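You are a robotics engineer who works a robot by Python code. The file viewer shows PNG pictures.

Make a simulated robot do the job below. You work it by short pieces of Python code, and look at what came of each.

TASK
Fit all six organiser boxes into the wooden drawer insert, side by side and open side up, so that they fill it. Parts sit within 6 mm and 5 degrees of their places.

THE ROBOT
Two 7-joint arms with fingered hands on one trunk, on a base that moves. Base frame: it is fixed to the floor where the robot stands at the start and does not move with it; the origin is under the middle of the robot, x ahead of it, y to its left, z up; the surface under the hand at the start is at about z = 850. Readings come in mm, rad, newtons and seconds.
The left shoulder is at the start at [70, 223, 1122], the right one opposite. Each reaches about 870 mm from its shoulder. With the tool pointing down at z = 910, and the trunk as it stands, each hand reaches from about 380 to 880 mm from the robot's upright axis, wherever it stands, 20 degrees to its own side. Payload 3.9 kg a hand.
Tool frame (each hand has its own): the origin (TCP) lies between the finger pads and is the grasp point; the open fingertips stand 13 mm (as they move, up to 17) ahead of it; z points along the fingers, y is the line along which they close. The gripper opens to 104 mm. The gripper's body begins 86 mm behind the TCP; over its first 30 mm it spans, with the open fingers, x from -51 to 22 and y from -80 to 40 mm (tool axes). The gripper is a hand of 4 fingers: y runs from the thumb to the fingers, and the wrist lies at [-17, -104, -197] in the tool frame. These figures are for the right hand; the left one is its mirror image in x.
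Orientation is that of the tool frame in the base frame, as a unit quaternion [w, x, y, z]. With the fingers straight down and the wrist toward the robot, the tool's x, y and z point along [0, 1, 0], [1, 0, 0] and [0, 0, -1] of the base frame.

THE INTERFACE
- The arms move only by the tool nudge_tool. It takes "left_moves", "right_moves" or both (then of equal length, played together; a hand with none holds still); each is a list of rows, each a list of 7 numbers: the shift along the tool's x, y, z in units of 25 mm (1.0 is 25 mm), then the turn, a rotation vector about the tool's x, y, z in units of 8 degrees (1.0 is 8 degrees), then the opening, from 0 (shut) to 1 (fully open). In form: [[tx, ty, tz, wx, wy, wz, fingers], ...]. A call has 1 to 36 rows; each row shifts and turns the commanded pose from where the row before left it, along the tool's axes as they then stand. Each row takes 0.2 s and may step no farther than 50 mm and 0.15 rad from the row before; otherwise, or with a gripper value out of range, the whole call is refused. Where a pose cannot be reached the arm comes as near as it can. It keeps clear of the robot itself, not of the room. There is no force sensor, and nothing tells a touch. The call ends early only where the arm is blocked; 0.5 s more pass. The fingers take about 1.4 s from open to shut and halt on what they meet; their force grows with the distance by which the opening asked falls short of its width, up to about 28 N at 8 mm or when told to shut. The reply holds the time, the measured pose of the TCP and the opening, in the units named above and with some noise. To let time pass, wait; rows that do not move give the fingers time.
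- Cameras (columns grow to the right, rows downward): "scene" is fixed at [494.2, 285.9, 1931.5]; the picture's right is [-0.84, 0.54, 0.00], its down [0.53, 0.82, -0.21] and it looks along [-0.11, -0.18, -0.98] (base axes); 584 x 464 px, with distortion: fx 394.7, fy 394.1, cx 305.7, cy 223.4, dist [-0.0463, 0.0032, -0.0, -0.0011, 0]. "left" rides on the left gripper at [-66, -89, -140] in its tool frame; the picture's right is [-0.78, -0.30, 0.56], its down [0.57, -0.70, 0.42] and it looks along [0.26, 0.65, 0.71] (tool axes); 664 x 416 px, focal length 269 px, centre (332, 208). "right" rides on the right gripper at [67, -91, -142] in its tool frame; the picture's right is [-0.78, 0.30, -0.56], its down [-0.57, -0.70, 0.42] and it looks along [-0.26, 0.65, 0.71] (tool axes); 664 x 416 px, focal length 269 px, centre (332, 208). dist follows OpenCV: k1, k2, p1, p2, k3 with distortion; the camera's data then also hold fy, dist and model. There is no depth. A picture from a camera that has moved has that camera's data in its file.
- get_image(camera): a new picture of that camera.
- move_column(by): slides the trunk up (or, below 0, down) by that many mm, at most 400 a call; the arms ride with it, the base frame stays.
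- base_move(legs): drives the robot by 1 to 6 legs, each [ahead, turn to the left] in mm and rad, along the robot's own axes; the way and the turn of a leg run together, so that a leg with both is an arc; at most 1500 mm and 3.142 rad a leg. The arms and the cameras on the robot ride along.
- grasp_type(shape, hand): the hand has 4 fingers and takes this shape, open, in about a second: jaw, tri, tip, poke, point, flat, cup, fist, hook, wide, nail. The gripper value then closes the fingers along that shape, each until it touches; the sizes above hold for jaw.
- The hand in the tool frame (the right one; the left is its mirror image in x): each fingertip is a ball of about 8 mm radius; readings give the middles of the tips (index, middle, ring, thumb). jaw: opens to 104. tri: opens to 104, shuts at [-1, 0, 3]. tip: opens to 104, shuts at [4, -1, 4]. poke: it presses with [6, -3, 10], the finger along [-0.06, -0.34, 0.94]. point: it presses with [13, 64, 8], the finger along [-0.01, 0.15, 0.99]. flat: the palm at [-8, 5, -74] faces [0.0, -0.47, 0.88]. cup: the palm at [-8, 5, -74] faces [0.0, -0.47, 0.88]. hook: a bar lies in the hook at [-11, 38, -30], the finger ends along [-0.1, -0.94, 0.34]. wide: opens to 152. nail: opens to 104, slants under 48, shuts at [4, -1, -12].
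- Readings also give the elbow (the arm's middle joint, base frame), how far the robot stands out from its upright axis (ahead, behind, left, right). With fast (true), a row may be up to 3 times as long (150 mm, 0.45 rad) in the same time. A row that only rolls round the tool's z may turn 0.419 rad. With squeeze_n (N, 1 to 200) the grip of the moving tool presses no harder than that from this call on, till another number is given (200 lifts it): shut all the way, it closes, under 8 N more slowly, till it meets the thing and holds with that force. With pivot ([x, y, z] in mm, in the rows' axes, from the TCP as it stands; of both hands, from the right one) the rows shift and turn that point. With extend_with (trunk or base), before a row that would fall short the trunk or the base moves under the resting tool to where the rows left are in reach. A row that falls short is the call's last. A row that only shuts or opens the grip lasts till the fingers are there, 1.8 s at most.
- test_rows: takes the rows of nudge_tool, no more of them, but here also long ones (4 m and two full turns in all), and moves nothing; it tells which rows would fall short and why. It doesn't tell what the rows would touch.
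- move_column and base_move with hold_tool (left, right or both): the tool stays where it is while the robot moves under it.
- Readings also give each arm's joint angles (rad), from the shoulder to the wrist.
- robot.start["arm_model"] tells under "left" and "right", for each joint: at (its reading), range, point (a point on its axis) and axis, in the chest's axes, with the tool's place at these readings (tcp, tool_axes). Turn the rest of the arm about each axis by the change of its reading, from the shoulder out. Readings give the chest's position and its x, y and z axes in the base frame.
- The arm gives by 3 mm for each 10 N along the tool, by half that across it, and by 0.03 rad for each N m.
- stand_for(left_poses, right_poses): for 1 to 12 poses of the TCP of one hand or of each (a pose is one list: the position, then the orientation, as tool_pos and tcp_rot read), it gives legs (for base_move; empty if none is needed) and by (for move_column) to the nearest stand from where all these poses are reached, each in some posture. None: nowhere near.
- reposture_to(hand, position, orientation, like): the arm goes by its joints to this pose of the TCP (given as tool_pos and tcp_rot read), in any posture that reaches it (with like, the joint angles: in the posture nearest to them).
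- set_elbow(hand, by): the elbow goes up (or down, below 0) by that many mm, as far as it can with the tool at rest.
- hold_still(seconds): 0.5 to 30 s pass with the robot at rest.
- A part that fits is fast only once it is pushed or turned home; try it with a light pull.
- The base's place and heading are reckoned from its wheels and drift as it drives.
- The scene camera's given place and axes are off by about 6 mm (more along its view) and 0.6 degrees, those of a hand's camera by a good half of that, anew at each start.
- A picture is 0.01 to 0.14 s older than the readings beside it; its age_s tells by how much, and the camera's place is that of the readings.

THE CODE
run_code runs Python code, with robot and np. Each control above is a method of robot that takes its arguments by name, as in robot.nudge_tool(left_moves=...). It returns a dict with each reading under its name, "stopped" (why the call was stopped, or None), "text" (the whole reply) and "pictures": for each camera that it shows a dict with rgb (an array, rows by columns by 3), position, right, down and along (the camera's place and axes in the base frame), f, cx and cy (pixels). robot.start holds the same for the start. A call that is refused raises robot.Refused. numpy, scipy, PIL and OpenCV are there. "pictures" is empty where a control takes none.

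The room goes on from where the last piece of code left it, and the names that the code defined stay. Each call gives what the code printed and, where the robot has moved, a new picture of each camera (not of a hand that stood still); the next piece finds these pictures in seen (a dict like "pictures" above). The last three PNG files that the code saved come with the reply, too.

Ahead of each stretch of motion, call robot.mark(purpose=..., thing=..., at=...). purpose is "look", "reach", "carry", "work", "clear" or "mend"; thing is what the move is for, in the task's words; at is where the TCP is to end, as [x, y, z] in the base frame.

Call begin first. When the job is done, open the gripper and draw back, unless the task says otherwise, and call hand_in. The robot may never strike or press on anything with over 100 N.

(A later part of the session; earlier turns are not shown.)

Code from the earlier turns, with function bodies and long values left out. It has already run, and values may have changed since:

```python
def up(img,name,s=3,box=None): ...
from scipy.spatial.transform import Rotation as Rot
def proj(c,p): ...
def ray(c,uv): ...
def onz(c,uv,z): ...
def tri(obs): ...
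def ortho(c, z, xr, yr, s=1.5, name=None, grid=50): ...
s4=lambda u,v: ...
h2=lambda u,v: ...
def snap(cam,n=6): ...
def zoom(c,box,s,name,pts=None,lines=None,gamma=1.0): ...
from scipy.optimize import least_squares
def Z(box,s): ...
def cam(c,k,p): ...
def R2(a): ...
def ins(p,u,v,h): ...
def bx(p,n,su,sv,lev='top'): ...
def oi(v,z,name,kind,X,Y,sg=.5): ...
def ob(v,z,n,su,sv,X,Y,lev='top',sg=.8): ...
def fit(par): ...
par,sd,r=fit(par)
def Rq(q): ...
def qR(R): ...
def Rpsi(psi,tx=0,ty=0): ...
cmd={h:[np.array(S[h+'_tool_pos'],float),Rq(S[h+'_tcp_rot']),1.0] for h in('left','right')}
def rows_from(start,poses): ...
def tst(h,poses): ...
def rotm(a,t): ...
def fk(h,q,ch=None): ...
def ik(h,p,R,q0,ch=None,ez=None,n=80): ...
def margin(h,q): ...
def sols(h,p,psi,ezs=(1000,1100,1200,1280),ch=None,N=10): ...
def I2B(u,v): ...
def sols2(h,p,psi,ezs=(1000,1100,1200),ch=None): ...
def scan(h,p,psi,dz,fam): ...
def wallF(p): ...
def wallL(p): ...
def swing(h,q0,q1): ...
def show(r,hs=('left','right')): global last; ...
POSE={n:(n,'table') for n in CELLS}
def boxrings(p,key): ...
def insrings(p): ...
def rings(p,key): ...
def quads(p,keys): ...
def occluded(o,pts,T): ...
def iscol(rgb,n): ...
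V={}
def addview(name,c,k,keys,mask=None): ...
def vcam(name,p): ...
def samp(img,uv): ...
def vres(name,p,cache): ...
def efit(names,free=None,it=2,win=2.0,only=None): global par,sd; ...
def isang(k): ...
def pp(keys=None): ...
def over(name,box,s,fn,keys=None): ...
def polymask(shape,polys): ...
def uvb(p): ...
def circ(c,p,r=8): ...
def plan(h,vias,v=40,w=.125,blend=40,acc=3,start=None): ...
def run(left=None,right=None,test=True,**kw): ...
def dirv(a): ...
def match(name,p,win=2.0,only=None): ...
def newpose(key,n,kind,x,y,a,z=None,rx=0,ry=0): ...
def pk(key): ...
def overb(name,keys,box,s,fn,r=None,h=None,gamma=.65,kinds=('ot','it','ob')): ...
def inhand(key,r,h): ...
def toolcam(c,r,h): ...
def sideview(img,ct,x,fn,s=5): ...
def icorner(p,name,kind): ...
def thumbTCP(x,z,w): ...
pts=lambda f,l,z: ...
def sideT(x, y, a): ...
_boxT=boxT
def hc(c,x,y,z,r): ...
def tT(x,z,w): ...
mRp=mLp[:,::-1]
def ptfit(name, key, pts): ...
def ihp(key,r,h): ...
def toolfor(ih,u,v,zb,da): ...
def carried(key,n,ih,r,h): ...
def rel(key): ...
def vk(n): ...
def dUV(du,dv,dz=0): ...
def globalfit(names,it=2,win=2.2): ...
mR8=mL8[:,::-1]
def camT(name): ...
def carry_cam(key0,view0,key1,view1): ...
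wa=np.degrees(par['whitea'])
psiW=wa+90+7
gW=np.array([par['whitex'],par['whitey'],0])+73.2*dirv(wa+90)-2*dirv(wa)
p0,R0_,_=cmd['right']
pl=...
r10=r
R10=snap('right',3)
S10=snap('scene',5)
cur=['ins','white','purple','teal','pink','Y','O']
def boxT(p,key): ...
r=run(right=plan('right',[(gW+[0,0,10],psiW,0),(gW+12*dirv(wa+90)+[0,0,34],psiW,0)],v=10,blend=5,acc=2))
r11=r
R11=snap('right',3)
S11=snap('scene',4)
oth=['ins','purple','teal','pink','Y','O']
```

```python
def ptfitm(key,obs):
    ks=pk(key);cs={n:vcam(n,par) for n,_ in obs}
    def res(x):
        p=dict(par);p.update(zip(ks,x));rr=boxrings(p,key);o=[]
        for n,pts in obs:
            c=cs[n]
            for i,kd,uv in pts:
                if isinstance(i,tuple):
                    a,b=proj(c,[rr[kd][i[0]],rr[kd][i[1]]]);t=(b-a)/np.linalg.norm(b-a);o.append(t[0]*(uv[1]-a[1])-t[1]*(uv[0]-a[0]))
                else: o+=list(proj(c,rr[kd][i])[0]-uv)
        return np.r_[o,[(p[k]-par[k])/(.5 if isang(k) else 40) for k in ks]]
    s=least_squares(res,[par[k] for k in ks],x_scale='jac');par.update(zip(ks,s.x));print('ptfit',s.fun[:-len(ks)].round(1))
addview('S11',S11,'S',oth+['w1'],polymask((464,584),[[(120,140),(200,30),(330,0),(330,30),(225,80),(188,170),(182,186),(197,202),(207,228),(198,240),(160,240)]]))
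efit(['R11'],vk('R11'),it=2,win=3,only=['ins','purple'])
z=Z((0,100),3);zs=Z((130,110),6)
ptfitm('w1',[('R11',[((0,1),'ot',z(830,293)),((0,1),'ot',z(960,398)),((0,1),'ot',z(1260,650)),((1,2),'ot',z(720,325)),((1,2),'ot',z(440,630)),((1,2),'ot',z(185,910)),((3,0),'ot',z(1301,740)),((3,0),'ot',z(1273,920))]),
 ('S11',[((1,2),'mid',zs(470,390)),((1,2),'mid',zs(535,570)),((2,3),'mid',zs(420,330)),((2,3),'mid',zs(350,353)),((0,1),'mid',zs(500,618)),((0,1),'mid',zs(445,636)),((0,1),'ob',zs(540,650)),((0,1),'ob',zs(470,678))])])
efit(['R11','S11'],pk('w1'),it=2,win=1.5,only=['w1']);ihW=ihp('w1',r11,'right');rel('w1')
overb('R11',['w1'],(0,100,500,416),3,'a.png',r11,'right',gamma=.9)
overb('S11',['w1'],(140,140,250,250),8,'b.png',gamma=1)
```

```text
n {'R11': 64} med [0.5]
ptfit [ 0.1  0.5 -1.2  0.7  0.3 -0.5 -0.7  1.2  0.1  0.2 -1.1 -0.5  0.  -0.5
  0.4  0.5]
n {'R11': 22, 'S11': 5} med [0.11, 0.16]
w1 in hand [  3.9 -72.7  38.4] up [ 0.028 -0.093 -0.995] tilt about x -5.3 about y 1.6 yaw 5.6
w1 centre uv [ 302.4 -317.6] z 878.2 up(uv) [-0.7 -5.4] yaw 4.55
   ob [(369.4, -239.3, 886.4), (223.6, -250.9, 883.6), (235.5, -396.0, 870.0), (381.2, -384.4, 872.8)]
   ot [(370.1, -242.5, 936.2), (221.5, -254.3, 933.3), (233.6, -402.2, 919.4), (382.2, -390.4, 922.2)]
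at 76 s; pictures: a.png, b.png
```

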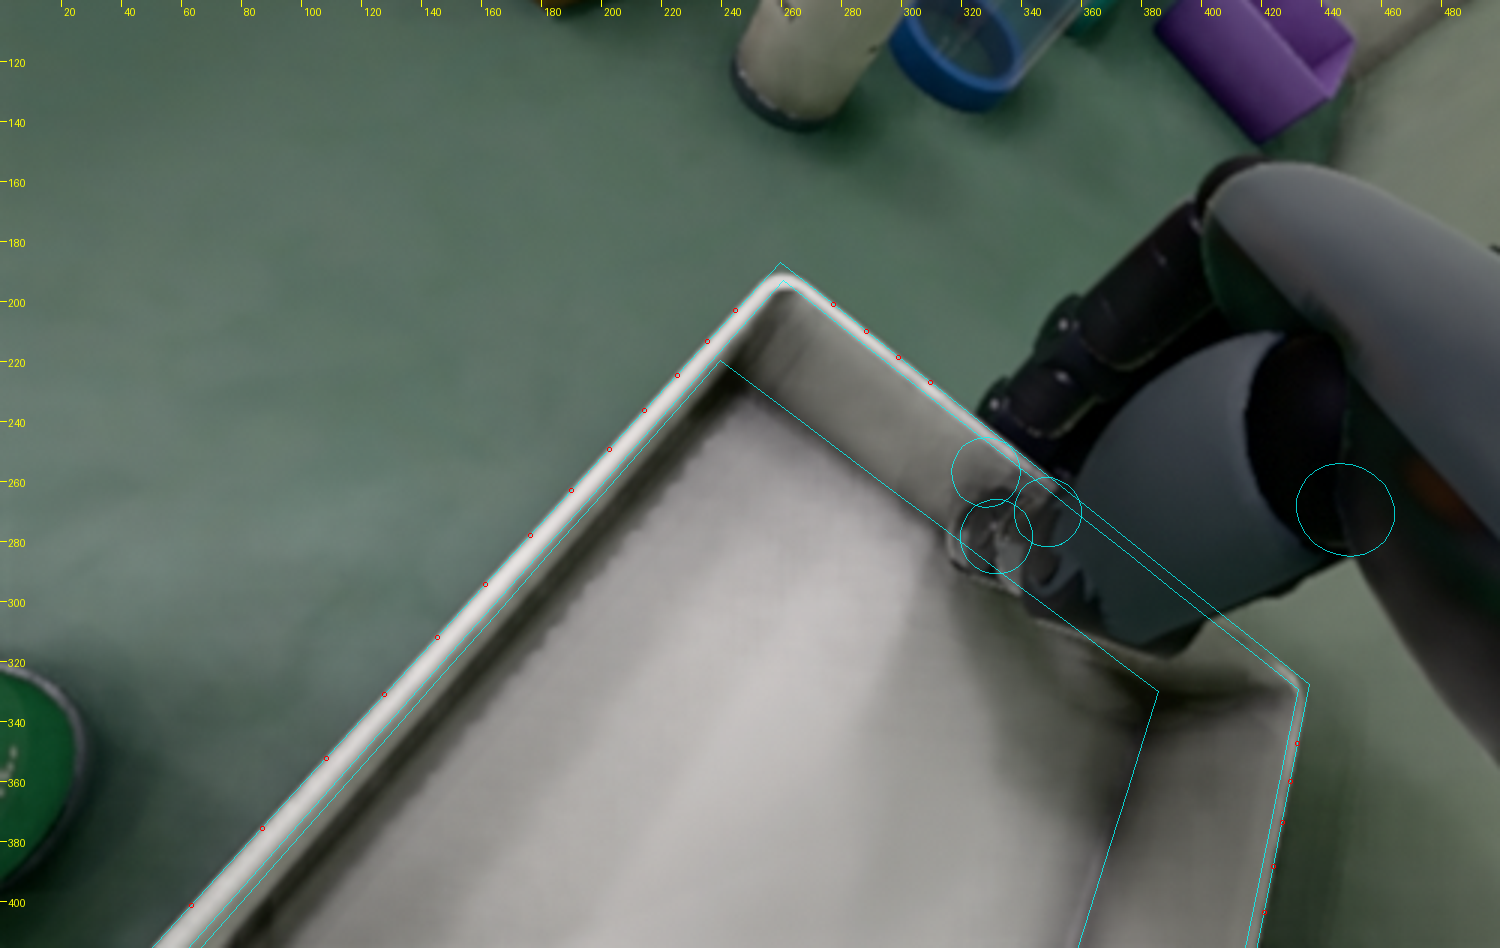

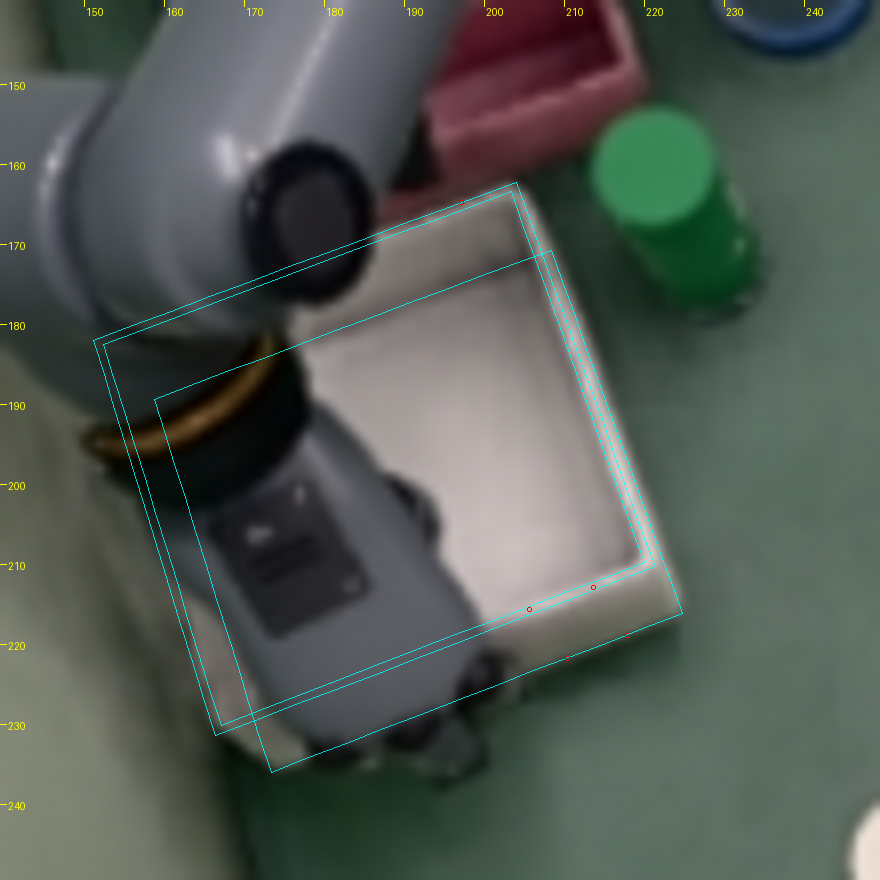

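```python
pT,RT=toolfor(ihW,21,-50.7,917,0)
pa,Ra=toolfor(ihW,296,-312,1002,3)
pb,Rb=toolfor(ihW,21,-50.7,1002,0)
pl=plan('right',[(pa,Ra,0),(pb,Rb,0),(pT,RT,0)],v=32,blend=38,acc=4)
print(len(pl))
r=run(right=pl);r12=r
R12=snap('right',3);S12=snap('scene',5)
addview('R12',R12,'R',oth+['w2'],mRp|mR8);carry_cam('w1','R11','w2','R12')
efit(['R12'],vk('R12'),it=2,win=2.5,only=['ins']);carry_cam('w1','R11','w2','R12');pp(vk('R12'));rel('w2')
addview('S12',S12,'S',oth+['w2'],None)
overb('R12',['w2','ins','Y','O'],(0,60,500,416),3,'a.png',gamma=.9,kinds=('ot','it'))
overb('S12',['w2','ins'],(255,190,400,335),8,'b.png',gamma=1,kinds=('ot',))
```

```text
21
stopped None t 80.3 chest [0.8, 0.0, 1256.0]
right [420.5 279.  946.2] err [-1.6  1.3 -2.2] [0.06 0.26 0.11] grip 0.2 q [1.091, 0.002, -1.183, 1.454, 0.967, -1.14, 0.148] elbow [333.2, -141.7, 1124.7]
tips [[6.9, 4.0, 4.5], [-10.9, 3.3, 2.9], [-29.3, -3.4, -64.6], [0.2, -10.0, 2.0]]
right [0. 0. 0.] [0. 0. 0.]
scene [0. 0. 0.] [0. 0. 0.]
n {'R12': 64} med [0.28]
R12_0 0.01±0.40 | R12_1 -0.65±0.38 | R12_2 -0.26±0.47 | R12_3 0.13±0.07 | R12_4 0.00±0.08 | R12_5 0.07±0.08
w2 centre uv [ 18.3 -49.8] z 914.8 up(uv) [ 0.4 -0.2] yaw 0.08
   ob [(91.3, 23.4, 914.5), (-54.9, 23.2, 915.5), (-54.7, -123.1, 915.0), (91.5, -122.9, 914.0)]
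   ot [(93.1, 24.6, 964.3), (-56.0, 24.4, 965.3), (-55.8, -124.6, 964.8), (93.3, -124.4, 963.8)]
at 80 s; pictures: scene, right, a.png, b.png
```

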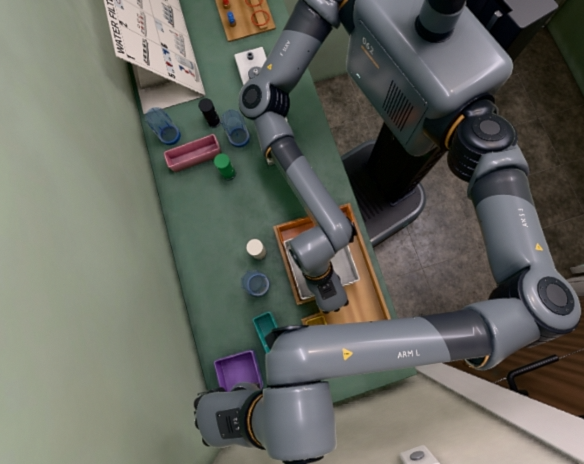

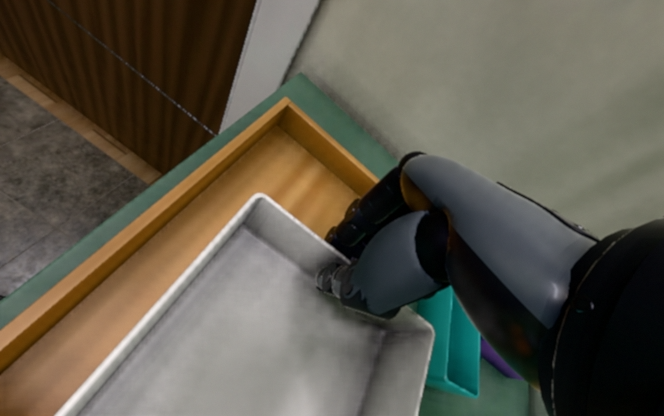

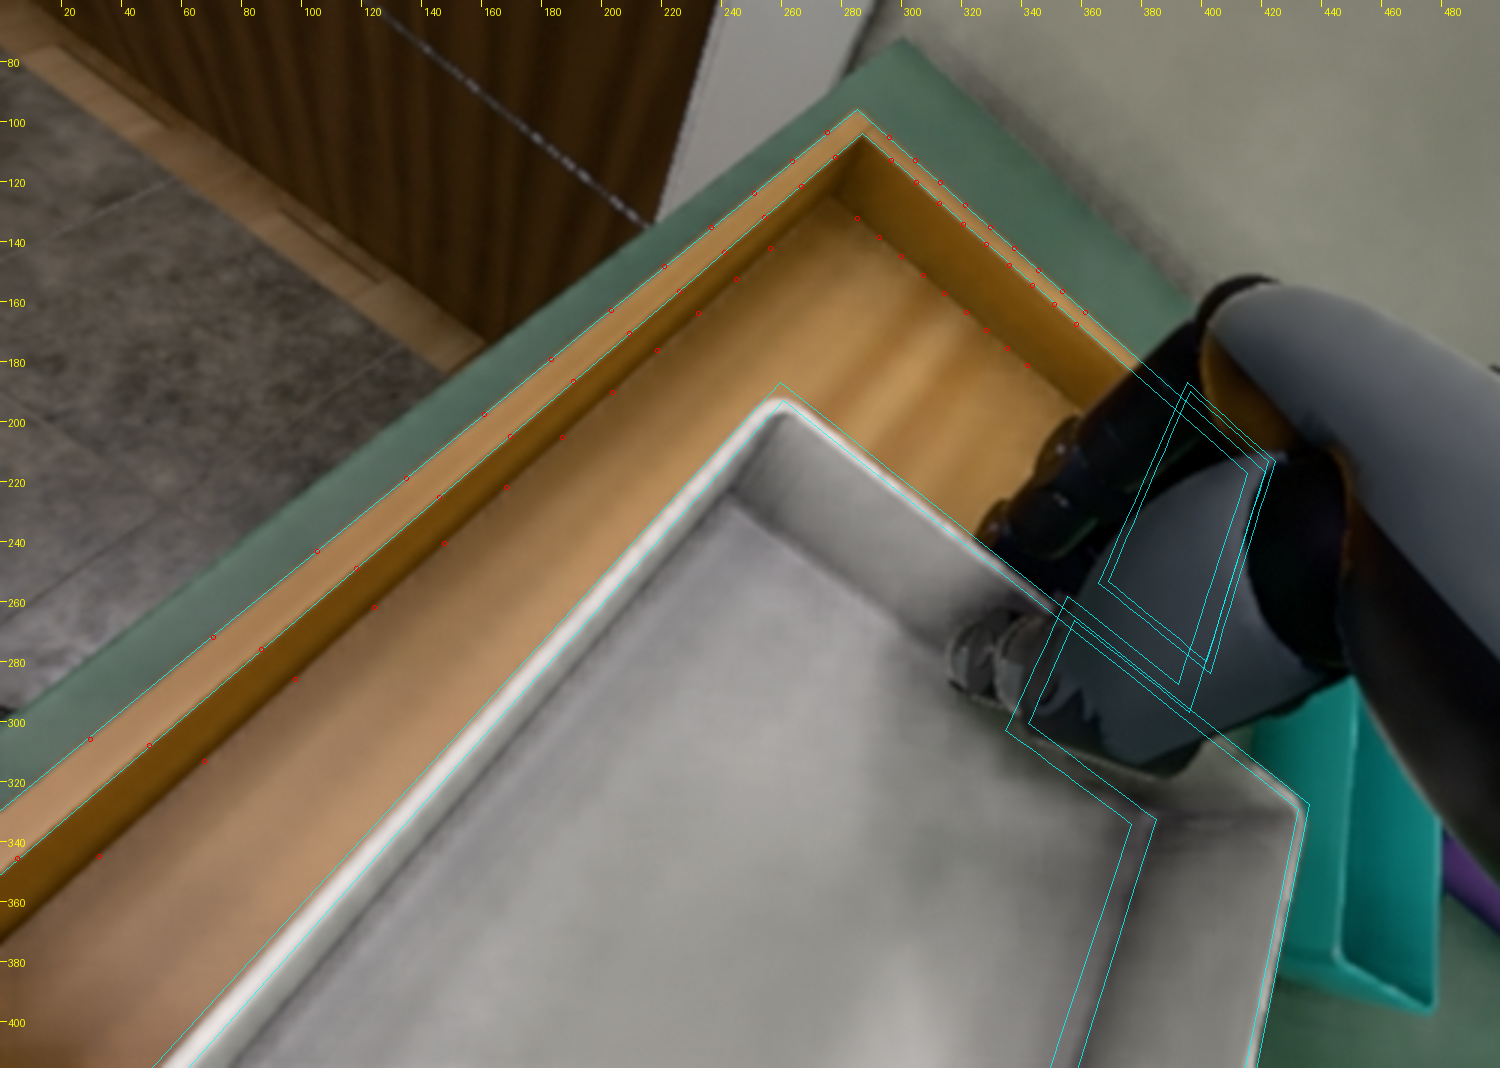

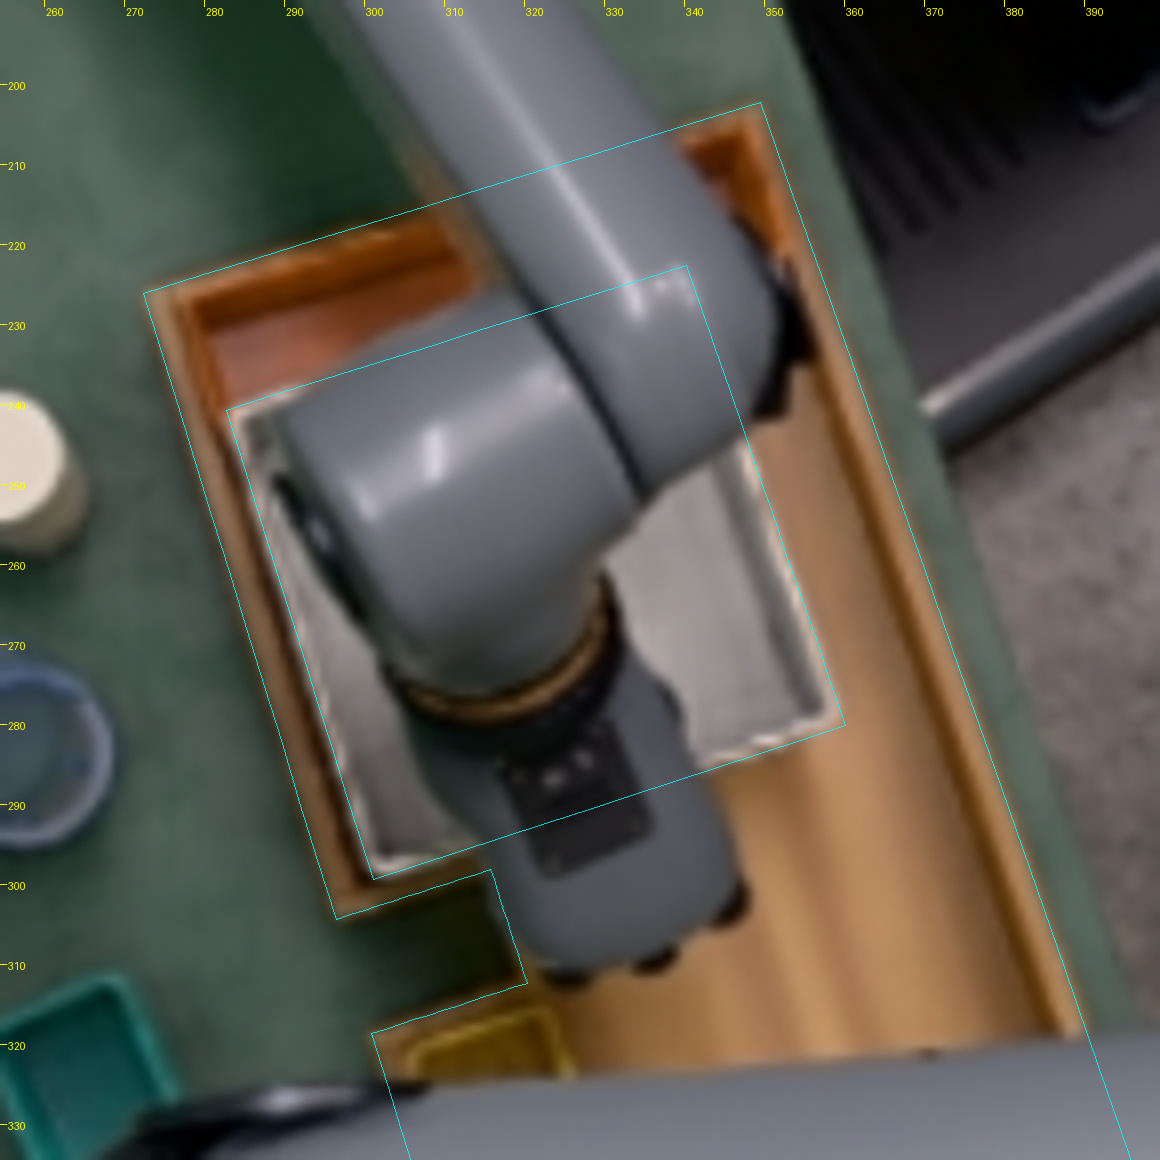

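```python
V['S12']['mask']=polymask((464,584),[[(295,190),(330,190),(358,225),(352,245),(338,255),(350,305),(318,314),(312,292),(298,272),(285,242),(314,222)],[(268,326),(390,316),(520,290),(580,290),(580,464),(190,464),(190,380),(268,370)]]);V['S12']['crowd']=['w2','O','Y']
efit(['R12','S12'],pk('w2'),it=3,win=1.75,only=['w2']);ihW2=ihp('w2',r12,'right');rel('w2')
overb('R12',['w2'],(30,170,460,416),3,'a.png',gamma=.9,kinds=('ot','it'))
overb('S12',['w2'],(270,225,370,310),11,'b.png',gamma=1,kinds=('ot',))
# orange's place from the earlier scene and hand views
efit(['S10','R10'],pk('O')+['hs'],it=3,win=2.5,only=['O']);pp(['hs']);rel('O')
```

```text
n {'R12': 23, 'S12': 4} med [0.19, 0.19]
w2 in hand [  3.9 -71.8  40.6] up [ 0.035 -0.123 -0.992] tilt about x -7.1 about y 2.0 yaw 5.4
w2 centre uv [ 18.9 -49.2] z 912.6 up(uv) [ 0.  -1.8] yaw 0.29
   ob [(91.7, 24.3, 914.8), (-54.6, 23.5, 914.8), (-53.8, -122.7, 910.4), (92.4, -121.9, 910.3)]
   ot [(93.1, 24.2, 964.6), (-56.0, 23.4, 964.7), (-55.2, -125.6, 960.1), (93.9, -124.9, 960.1)]
n {'S10': 20, 'R10': 9} med [0.27, 0.29]
hs 6.86±0.63
O centre uv [  -0.7 -152.4] z 857.5 up(uv) [0. 0.] yaw 0.01
   ob [(97.5, -129.4, 857.5), (-98.9, -129.4, 857.5), (-98.8, -175.4, 857.5), (97.5, -175.4, 857.5)]
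   ot [(98.9, -128.0, 907.3), (-100.3, -128.0, 907.3), (-100.3, -176.9, 907.3), (99.0, -176.8, 907.3)]
at 80 s; pictures: a.png, b.png
```

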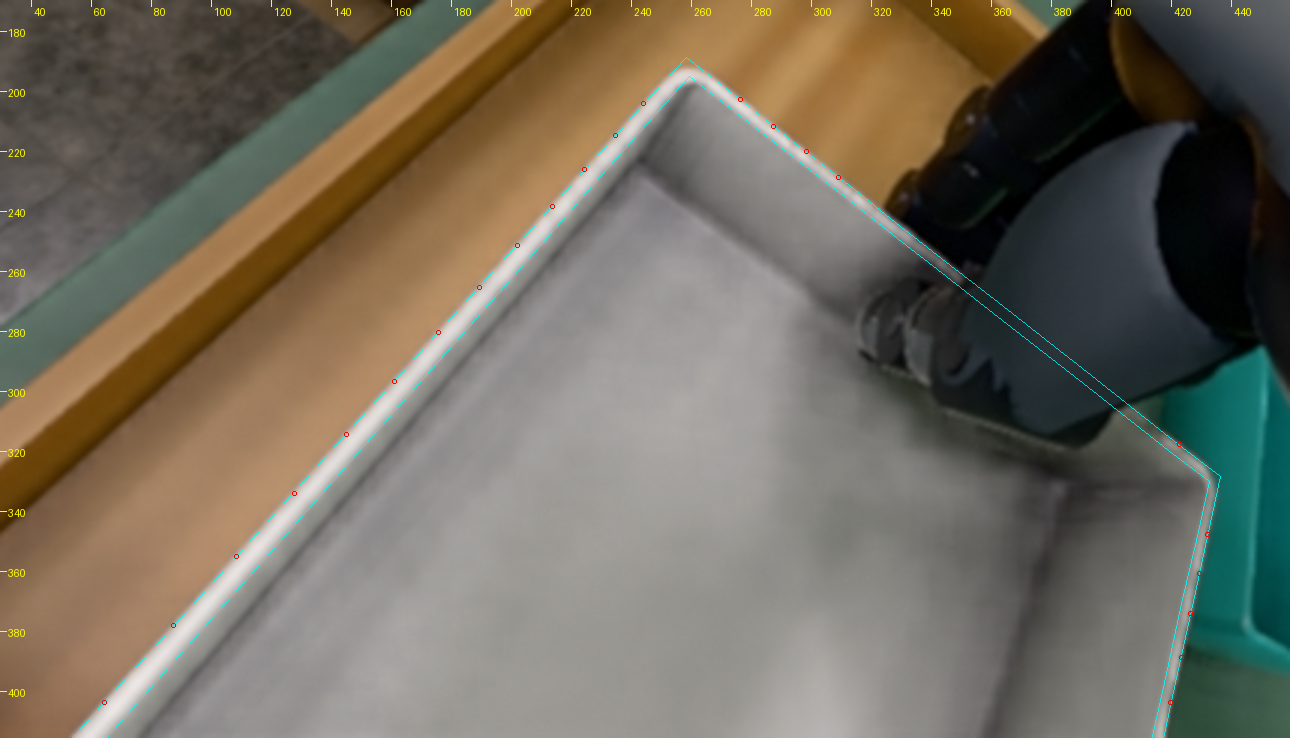

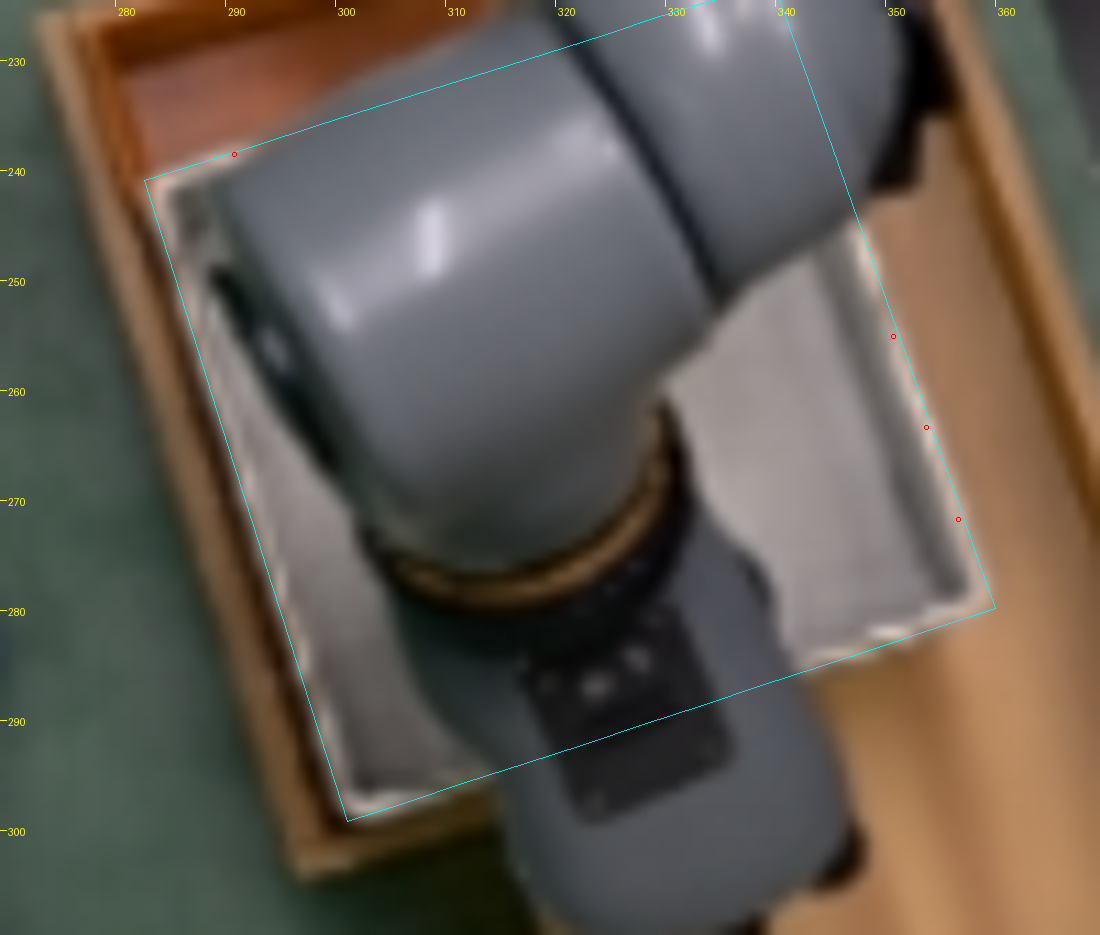

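```python
par['hs']=6.0
def delta(h,key,u,v,zb,base=None):
    R_,t_=boxT(par,key);an=np.arctan2(R_[1,0],R_[0,0]);k=np.round((an-par['ia'])/(np.pi/2))
    Rd=Rot.from_euler('z',par['ia']+k*np.pi/2);D=Rd*Rot.from_matrix(R_).inv();b=base or cmd[h]
    return (np.r_[I2B(u,v),zb]+D.apply(b[0]-t_),D*b[1],0)
pl=plan('right',[delta('right','w2',20,-51.1,911),delta('right','w2',20.5,-51.1,878)],v=9,w=.02,blend=1,acc=1.5)
r=run(right=pl);r13=r
R13=snap('right',3);S13=snap('scene',4)
addview('R13',R13,'R',oth+['w3'],mRp|mR8);carry_cam('w2','R12','w3','R13')
efit(['R13'],vk('R13'),it=2,win=2.5,only=['ins']);carry_cam('w2','R12','w3','R13');rel('w3')
addview('S13',S13,'S',oth+['w3'],V['S12']['mask']);V['S13']['crowd']=['w3','O','Y']
efit(['R13','S13'],pk('w3'),it=3,win=1.75,only=['w3']);ihp('w3',r13,'right');rel('w3')
overb('R13',['w3','ins'],(0,60,500,416),3,'a.png',gamma=.9,kinds=('ot','it'))
overb('S13',['w3'],(265,195,375,325),8,'b.png',gamma=1,kinds=('ot',))
```

```text
stopped None t 81.7 chest [0.7, 0.1, 1256.0]
right [422.7 276.  911.3] err [-1.1 -0.4 -0.2] [-0.07  0.08  0.07] grip 0.2 q [1.066, -0.026, -1.227, 1.374, 0.951, -1.101, 0.127] elbow [326.5, -139.2, 1114.0]
tips [[6.9, 4.0, 4.5], [-10.9, 3.3, 2.9], [-29.3, -3.4, -64.6], [0.2, -10.0, 2.0]]
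right [0.00000000e+00 2.84217094e-14 0.00000000e+00] [0. 0. 0.]
scene [0. 0. 0.] [0. 0. 0.]
n {'R13': 29} med [0.4]
w3 centre uv [ 23.3 -51.6] z 880.2 up(uv) [-0.3 -0.1] yaw -0.18
   ob [(96.7, 21.3, 880.8), (-49.6, 21.7, 880.0), (-50.0, -124.5, 879.7), (96.2, -125.0, 880.5)]
   ot [(97.8, 22.6, 930.6), (-51.3, 23.0, 929.8), (-51.7, -126.1, 929.5), (97.3, -126.5, 930.3)]
n {'R13': 23, 'S13': 3} med [0.11, 1.5]
w3 in hand [  2.1 -70.8  40.8] up [ 0.037 -0.136 -0.99 ] tilt about x -7.8 about y 2.1 yaw 5.6
w3 centre uv [ 23.2 -51.4] z 879.7 up(uv) [-0.3 -0.7] yaw -0.22
   ob [(96.6, 21.4, 880.9), (-49.7, 22.0, 880.2), (-50.2, -124.3, 878.5), (96.1, -124.8, 879.2)]
   ot [(97.8, 22.2, 930.8), (-51.3, 22.8, 930.0), (-51.9, -126.3, 928.3), (97.2, -126.8, 929.0)]
at 82 s; pictures: scene, right, a.png, b.png
```

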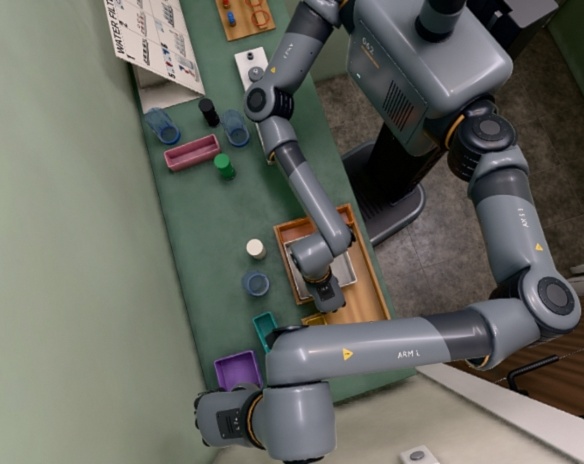

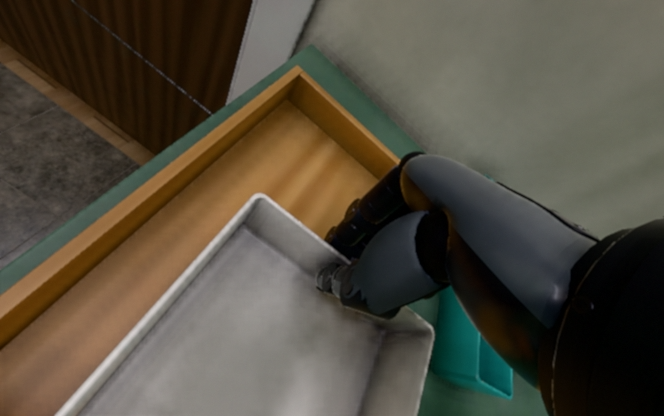

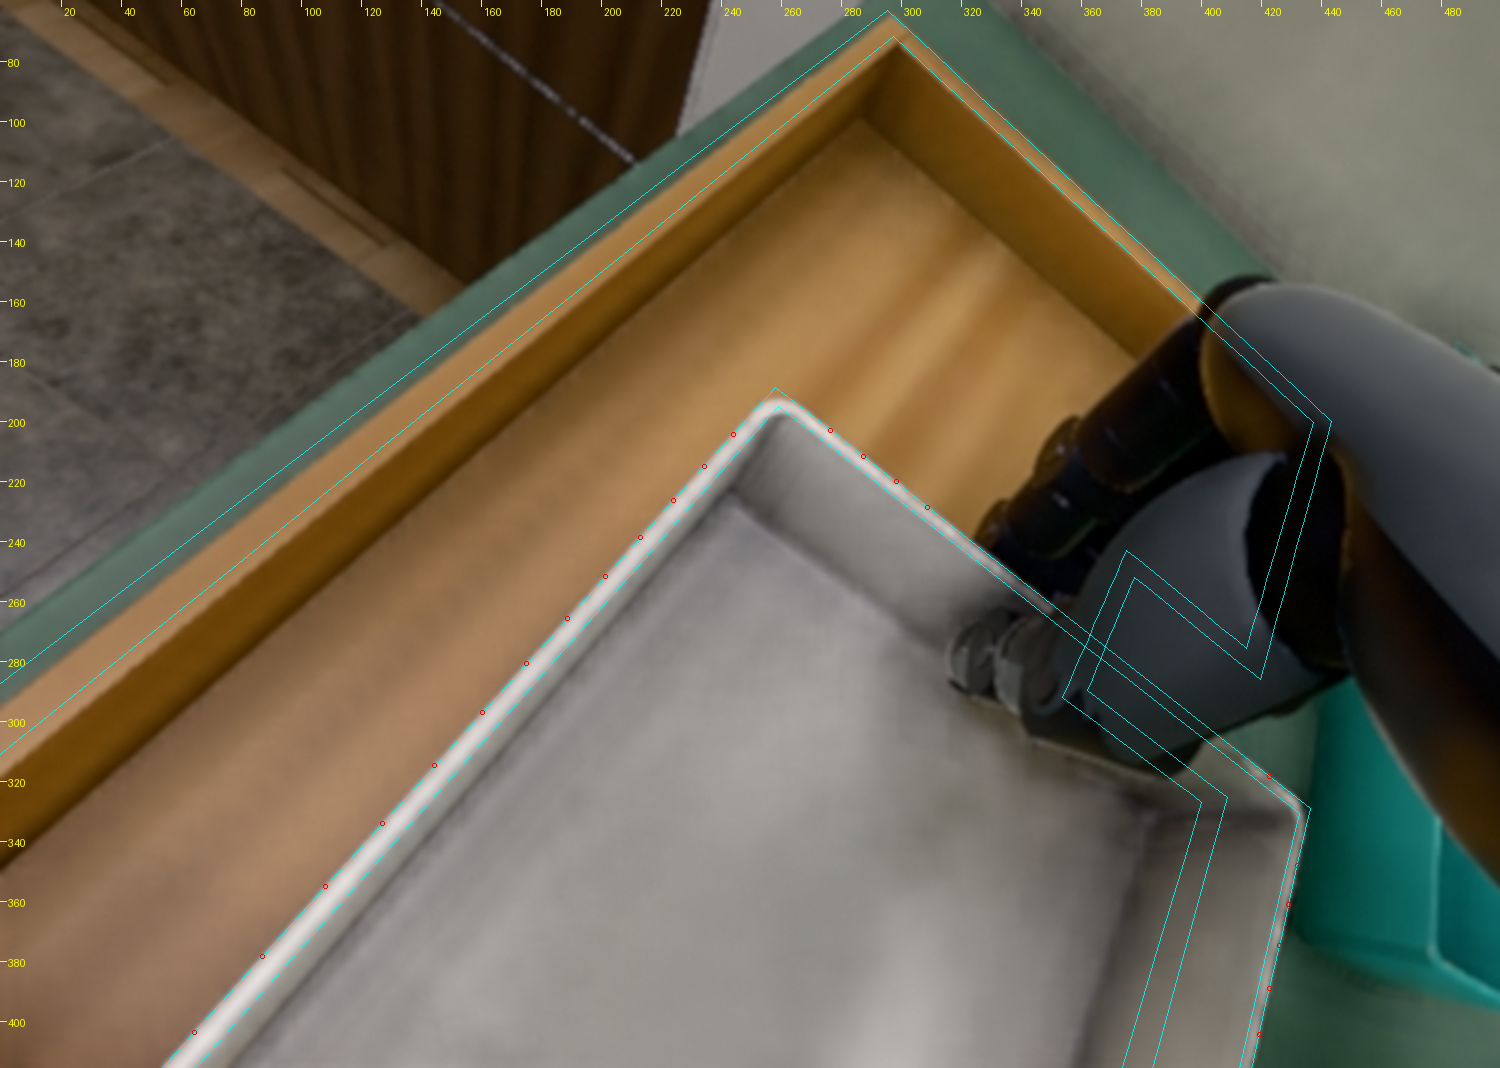

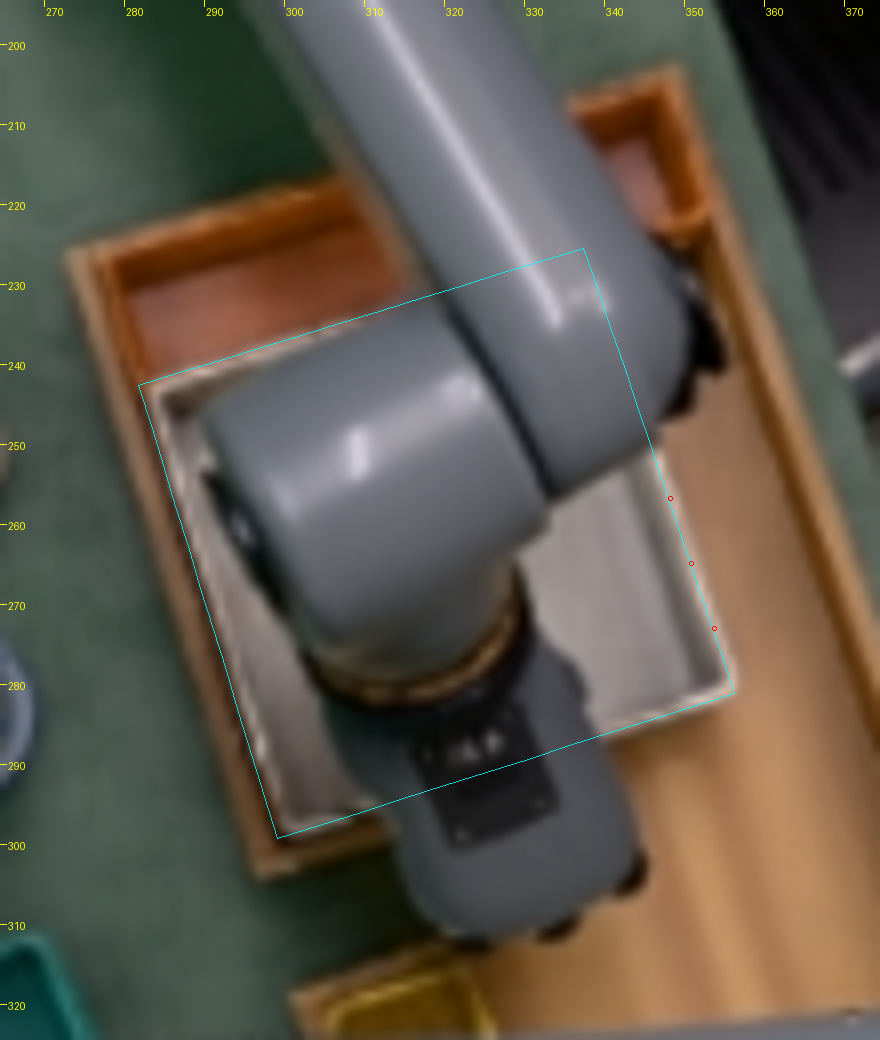

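```python
print([round(par[k],4) for k in vk('R13')])
def camfit(name,only,win=3,tries=((0,0),(1.5,0),(-1.5,0),(0,1.5),(0,-1.5),(1.5,1.5),(-1.5,-1.5))):
    best=None;import io,contextlib
    for a,b in tries:
        for k in vk(name): par[k]=0.
        par[name+'_0']=a;par[name+'_1']=b
        with contextlib.redirect_stdout(io.StringIO()): efit([name],vk(name),it=2,win=win,only=only)
        e=vres(name,par,{});score=np.sum(np.abs(e)<1.5)
        if best is None or score>best[0]: best=(score,[par[k] for k in vk(name)],len(e))
    par.update(zip(vk(name),best[1]));print('camfit',best[0],'of',best[2]);pp(vk(name))
camfit('R13',['ins','teal'])
carry_cam('w2','R12','w3','R13')
efit(['R13','S13'],pk('w3'),it=3,win=1.75,only=['w3']);rel('w3')
overb('R13',['w3','ins'],(0,60,500,416),2,'a.png',gamma=.9,kinds=('ot','it'))
```

```text
[np.float64(0.5054), np.float64(-0.5446), np.float64(-0.2341), np.float64(0.0028), np.float64(0.0025), np.float64(0.0003)]
camfit 62 of 68
R13_0 -0.31±0.39 | R13_1 -1.58±0.37 | R13_2 -1.25±0.37 | R13_3 0.16±0.06 | R13_4 -0.02±0.08 | R13_5 0.14±0.07
n {'R13': 23, 'S13': 3} med [0.12, 0.09]
w3 centre uv [ 21.2 -51.9] z 880.2 up(uv) [-0.1 -0.6] yaw -0.26
   ob [(94.6, 20.9, 881.2), (-51.6, 21.6, 880.8), (-52.3, -124.7, 879.2), (94.0, -125.3, 879.6)]
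   ot [(95.9, 21.8, 931.0), (-53.1, 22.5, 930.6), (-53.8, -126.6, 929.0), (95.3, -127.3, 929.4)]
at 82 s; pictures: a.png
```

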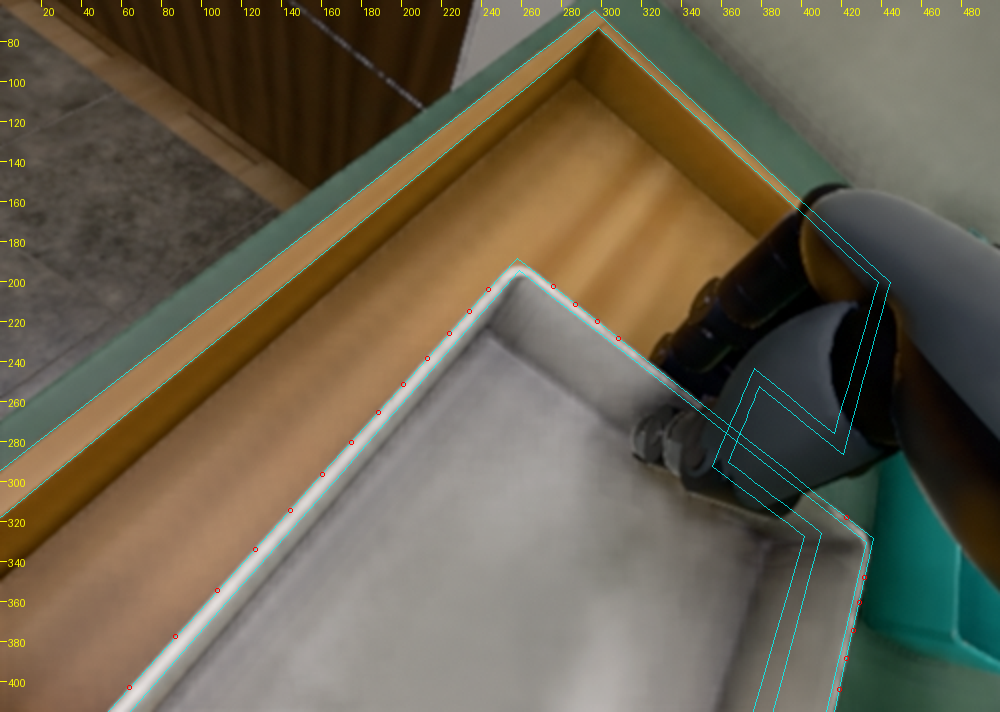

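```python
pe=delta('right','w3',26.6,-52,856.5)
pl=plan('right',[delta('right','w3',23,-52,862),delta('right','w3',26.6,-52,859),pe],v=7,w=.02,blend=2,acc=1.5)
r=run(right=pl);r14=r
R14=snap('right',2)
addview('R14',R14,'R',oth+['w4'],mRp|mR8);carry_cam('w3','R13','w4','R14');camfit('R14',['ins','teal']);carry_cam('w3','R13','w4','R14')
efit(['R14'],pk('w4'),it=2,win=1.75,only=['w4']);rel('w4')
overb('R14',['w4','ins'],(0,30,500,416),2,'a.png',gamma=.9,kinds=('ot','it'))
```

```text
stopped None t 83.0 chest [-0.2, -0.1, 1255.7]
right [426.1 275.1 886.8] err [-2.7 -0.1 -0.2] [ 0.19 -0.04  0.27] grip 0.2 q [1.105, -0.024, -1.306, 1.312, 1.018, -1.011, 0.115] elbow [329.3, -136.7, 1124.2]
tips [[6.9, 4.0, 4.5], [-10.9, 3.3, 2.9], [-29.3, -3.4, -64.6], [0.2, -10.0, 2.0]]
right [0. 0. 0.] [0. 0. 0.]
camfit 59 of 71
R14_0 0.43±0.38 | R14_1 -0.07±0.36 | R14_2 0.24±0.41 | R14_3 0.08±0.06 | R14_4 0.12±0.08 | R14_5 -0.02±0.07
n {'R14': 23} med [0.11]
w4 centre uv [ 25.4 -53.3] z 857.8 up(uv) [-0.2  0.4] yaw 0.31
   ob [(98.1, 20.2, 857.5), (-48.2, 19.4, 857.0), (-47.4, -126.9, 858.1), (98.9, -126.1, 858.5)]
   ot [(99.3, 22.0, 907.3), (-49.7, 21.1, 906.8), (-48.9, -127.9, 907.9), (100.1, -127.1, 908.4)]
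at 83 s; pictures: scene, right, a.png
```

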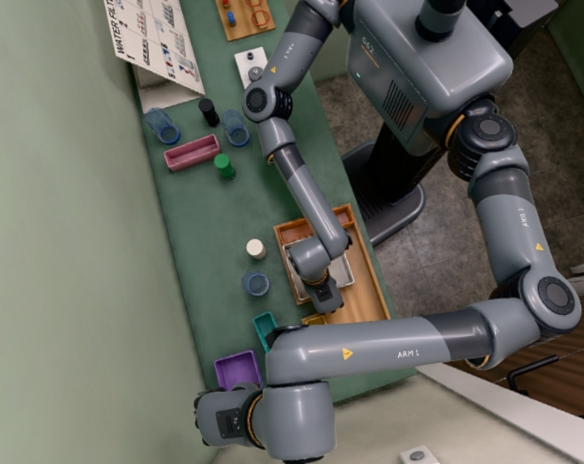

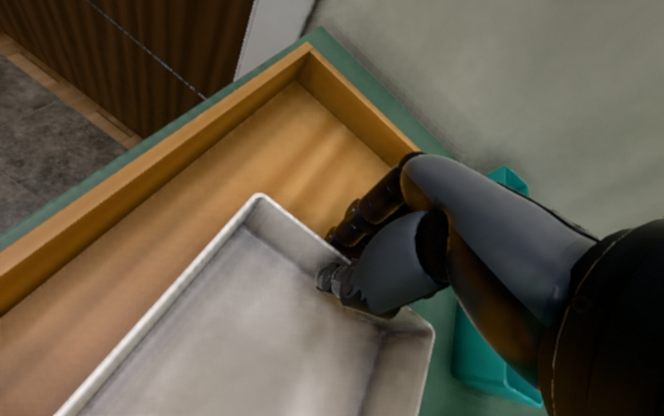

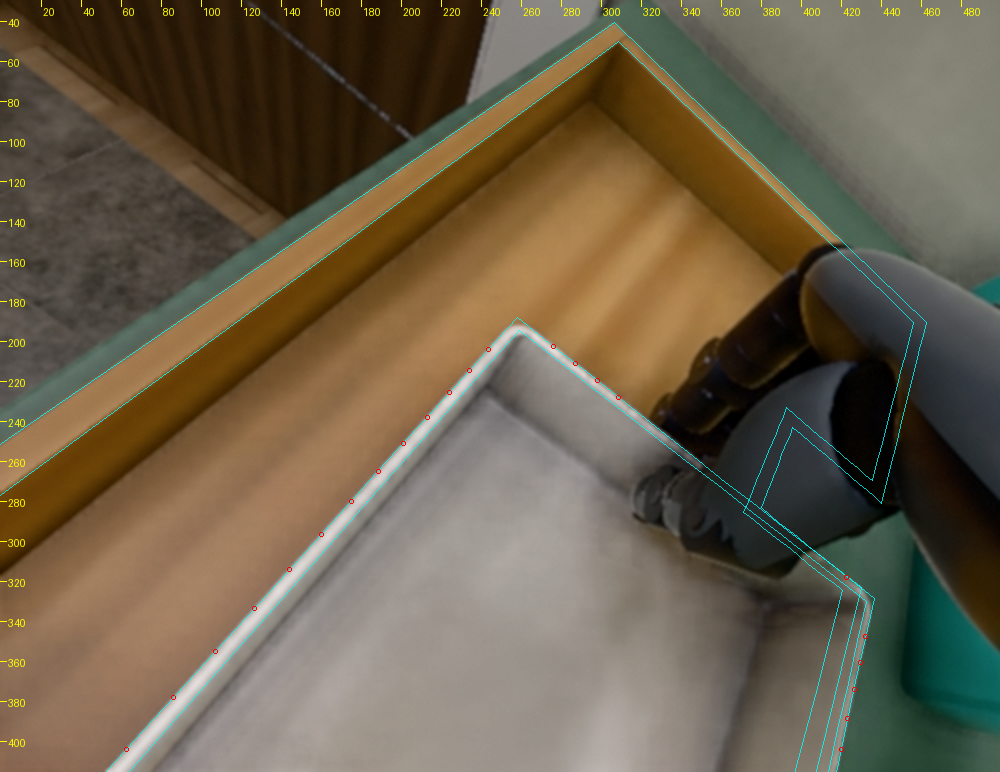

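```python
p0,R0_,_=cmd['right']
robot.mark(purpose='clear',thing='white organiser box',at=list(p0+[0,0,60]))
r=run(right=[(p0,R0_,.2)])
for z_ in (895,950):
    print(tst('right',[(p0+[0,0,65],R0_,.2),(np.r_[I2B(-33,127),z_+0.],Rpsi(82),.2)])['text'])
ka=np.degrees(par['pinka']);psiK=ka+90-2
gK=np.array([par['pinkx'],par['pinky'],0])-23*dirv(ka+90)-8*dirv(ka);gK[2]=888
print(gK)
print(tst('right',[(p0+[0,0,120],R0_,.2),(gK+[0,0,125],Rpsi(psiK),.2),(gK,Rpsi(psiK),.2)])['text'])
```

```text
stopped None t 84.5 chest [0.3, 0.1, 1255.6]
right [428.  276.3 887.6] err [-0.8  1.1  0.6] [-0.04 -0.02  0.26] grip 20.9 q [1.105, -0.026, -1.306, 1.307, 1.018, -1.011, 0.115] elbow [329.3, -136.7, 1124.2]
tips [[8.4, 17.6, 3.9], [-11.2, 19.2, 4.4], [-30.0, -6.7, -53.5], [0.7, -19.9, 3.0]]
right hand would fall short: row 2 (row 2: the arm would meet the robot's body; short by 23.0 mm and 0.017 rad; the last pose is in reach with the trunk moved by -100.0 mm; with extend_with the robot looks for a place from which the rows are in reach)
right fingertips at the last pose, as now bent (base frame): [[391.0, 409.0, 890.0], [410.0, 407.0, 890.0], [426.0, 379.0, 948.0], [394.0, 370.0, 891.0]]
right hand would fall short: row 2 (row 2: the arm would meet the robot's body; short by 6.0 mm and 0.0 rad; the last pose is in reach with the trunk moved by -50.0 mm; with extend_with the robot looks for a place from which the rows are in reach)
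right fingertips at the last pose, as now bent (base frame): [[391.0, 409.0, 945.0], [410.0, 407.0, 945.0], [426.0, 379.0, 1003.0], [394.0, 370.0, 946.0]]
[ 521.31472576 -272.78949194  888.        ]
every row is in reach
right fingertips at the last pose, as now bent (base frame): [[517.0, -252.0, 883.0], [536.0, -257.0, 883.0], [548.0, -285.0, 941.0], [516.0, -291.0, 884.0]]
at 85 s; pictures: scene, right
```

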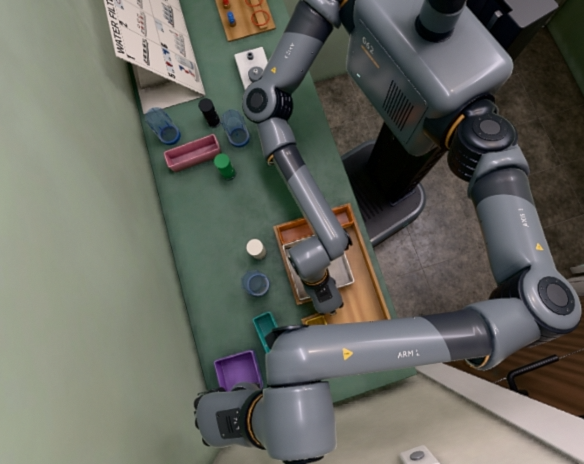

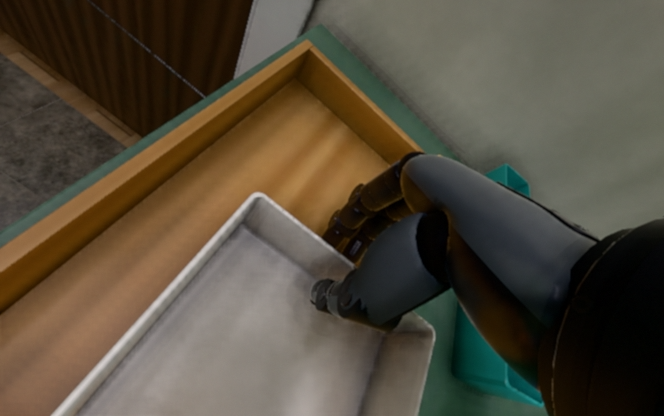

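```python
robot.mark(purpose='reach',thing='pink organiser box',at=list(gK))
pl=plan('right',[(p0+[0,0,115],Rpsi(80),.2),(gK+[-4,0,118],psiK,.22),(gK+[0,0,42],psiK,.22)],v=42,blend=45,acc=3)
r=run(right=pl);r15=r
R15=snap('right',3);S15=snap('scene',5)
newpose('W','white','insert',*I2B(25.8,-52.5),par['ia'])
cur=['ins','purple','teal','pink','Y','O','W']
addview('R15',R15,'R',cur,mR8);camfit('R15',['ins','pink','purple'],tries=((0,0),(1,1),(-1,-1)))
overb('R15',cur,(100,0,560,416),3,'a.png',r15,'right',gamma=.8,kinds=('ot',))
addview('S15',S15,'S',cur,polymask((464,584),[[(268,326),(390,316),(520,290),(580,290),(580,464),(190,464),(190,380),(268,370)],[(100,0),(330,0),(330,30),(225,80),(230,170),(140,170)]]));V['S15']['crowd']=['O','W','Y']
overb('S15',['O','W','Y'],(265,195,400,335),8,'b.png',gamma=1,kinds=('ot',))
```

```text
stopped None t 88.7 chest [-0.6, 0.0, 1254.2]
right [ 522.6 -272.9  927.9] err [ 1.3 -0.1 -2.1] [ 0.13  0.1  -0.02] grip 21.1 q [0.473, 1.271, -0.595, 1.827, 1.815, -1.079, -0.932] elbow [181.7, -483.5, 1187.2]
tips [[8.0, 19.7, 4.3], [-10.8, 18.7, 4.4], [-30.0, -6.7, -53.5], [0.7, -19.9, 3.0]]
right [5.68434189e-14 5.68434189e-14 0.00000000e+00] [0. 0. 0.]
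scene [0. 0. 0.] [0. 0. 0.]
camfit 51 of 57
R15_0 -0.69±0.36 | R15_1 -1.06±0.30 | R15_2 0.51±0.43 | R15_3 -0.00±0.05 | R15_4 -0.12±0.06 | R15_5 0.03±0.07
at 89 s; pictures: scene, right, a.png, b.png
```

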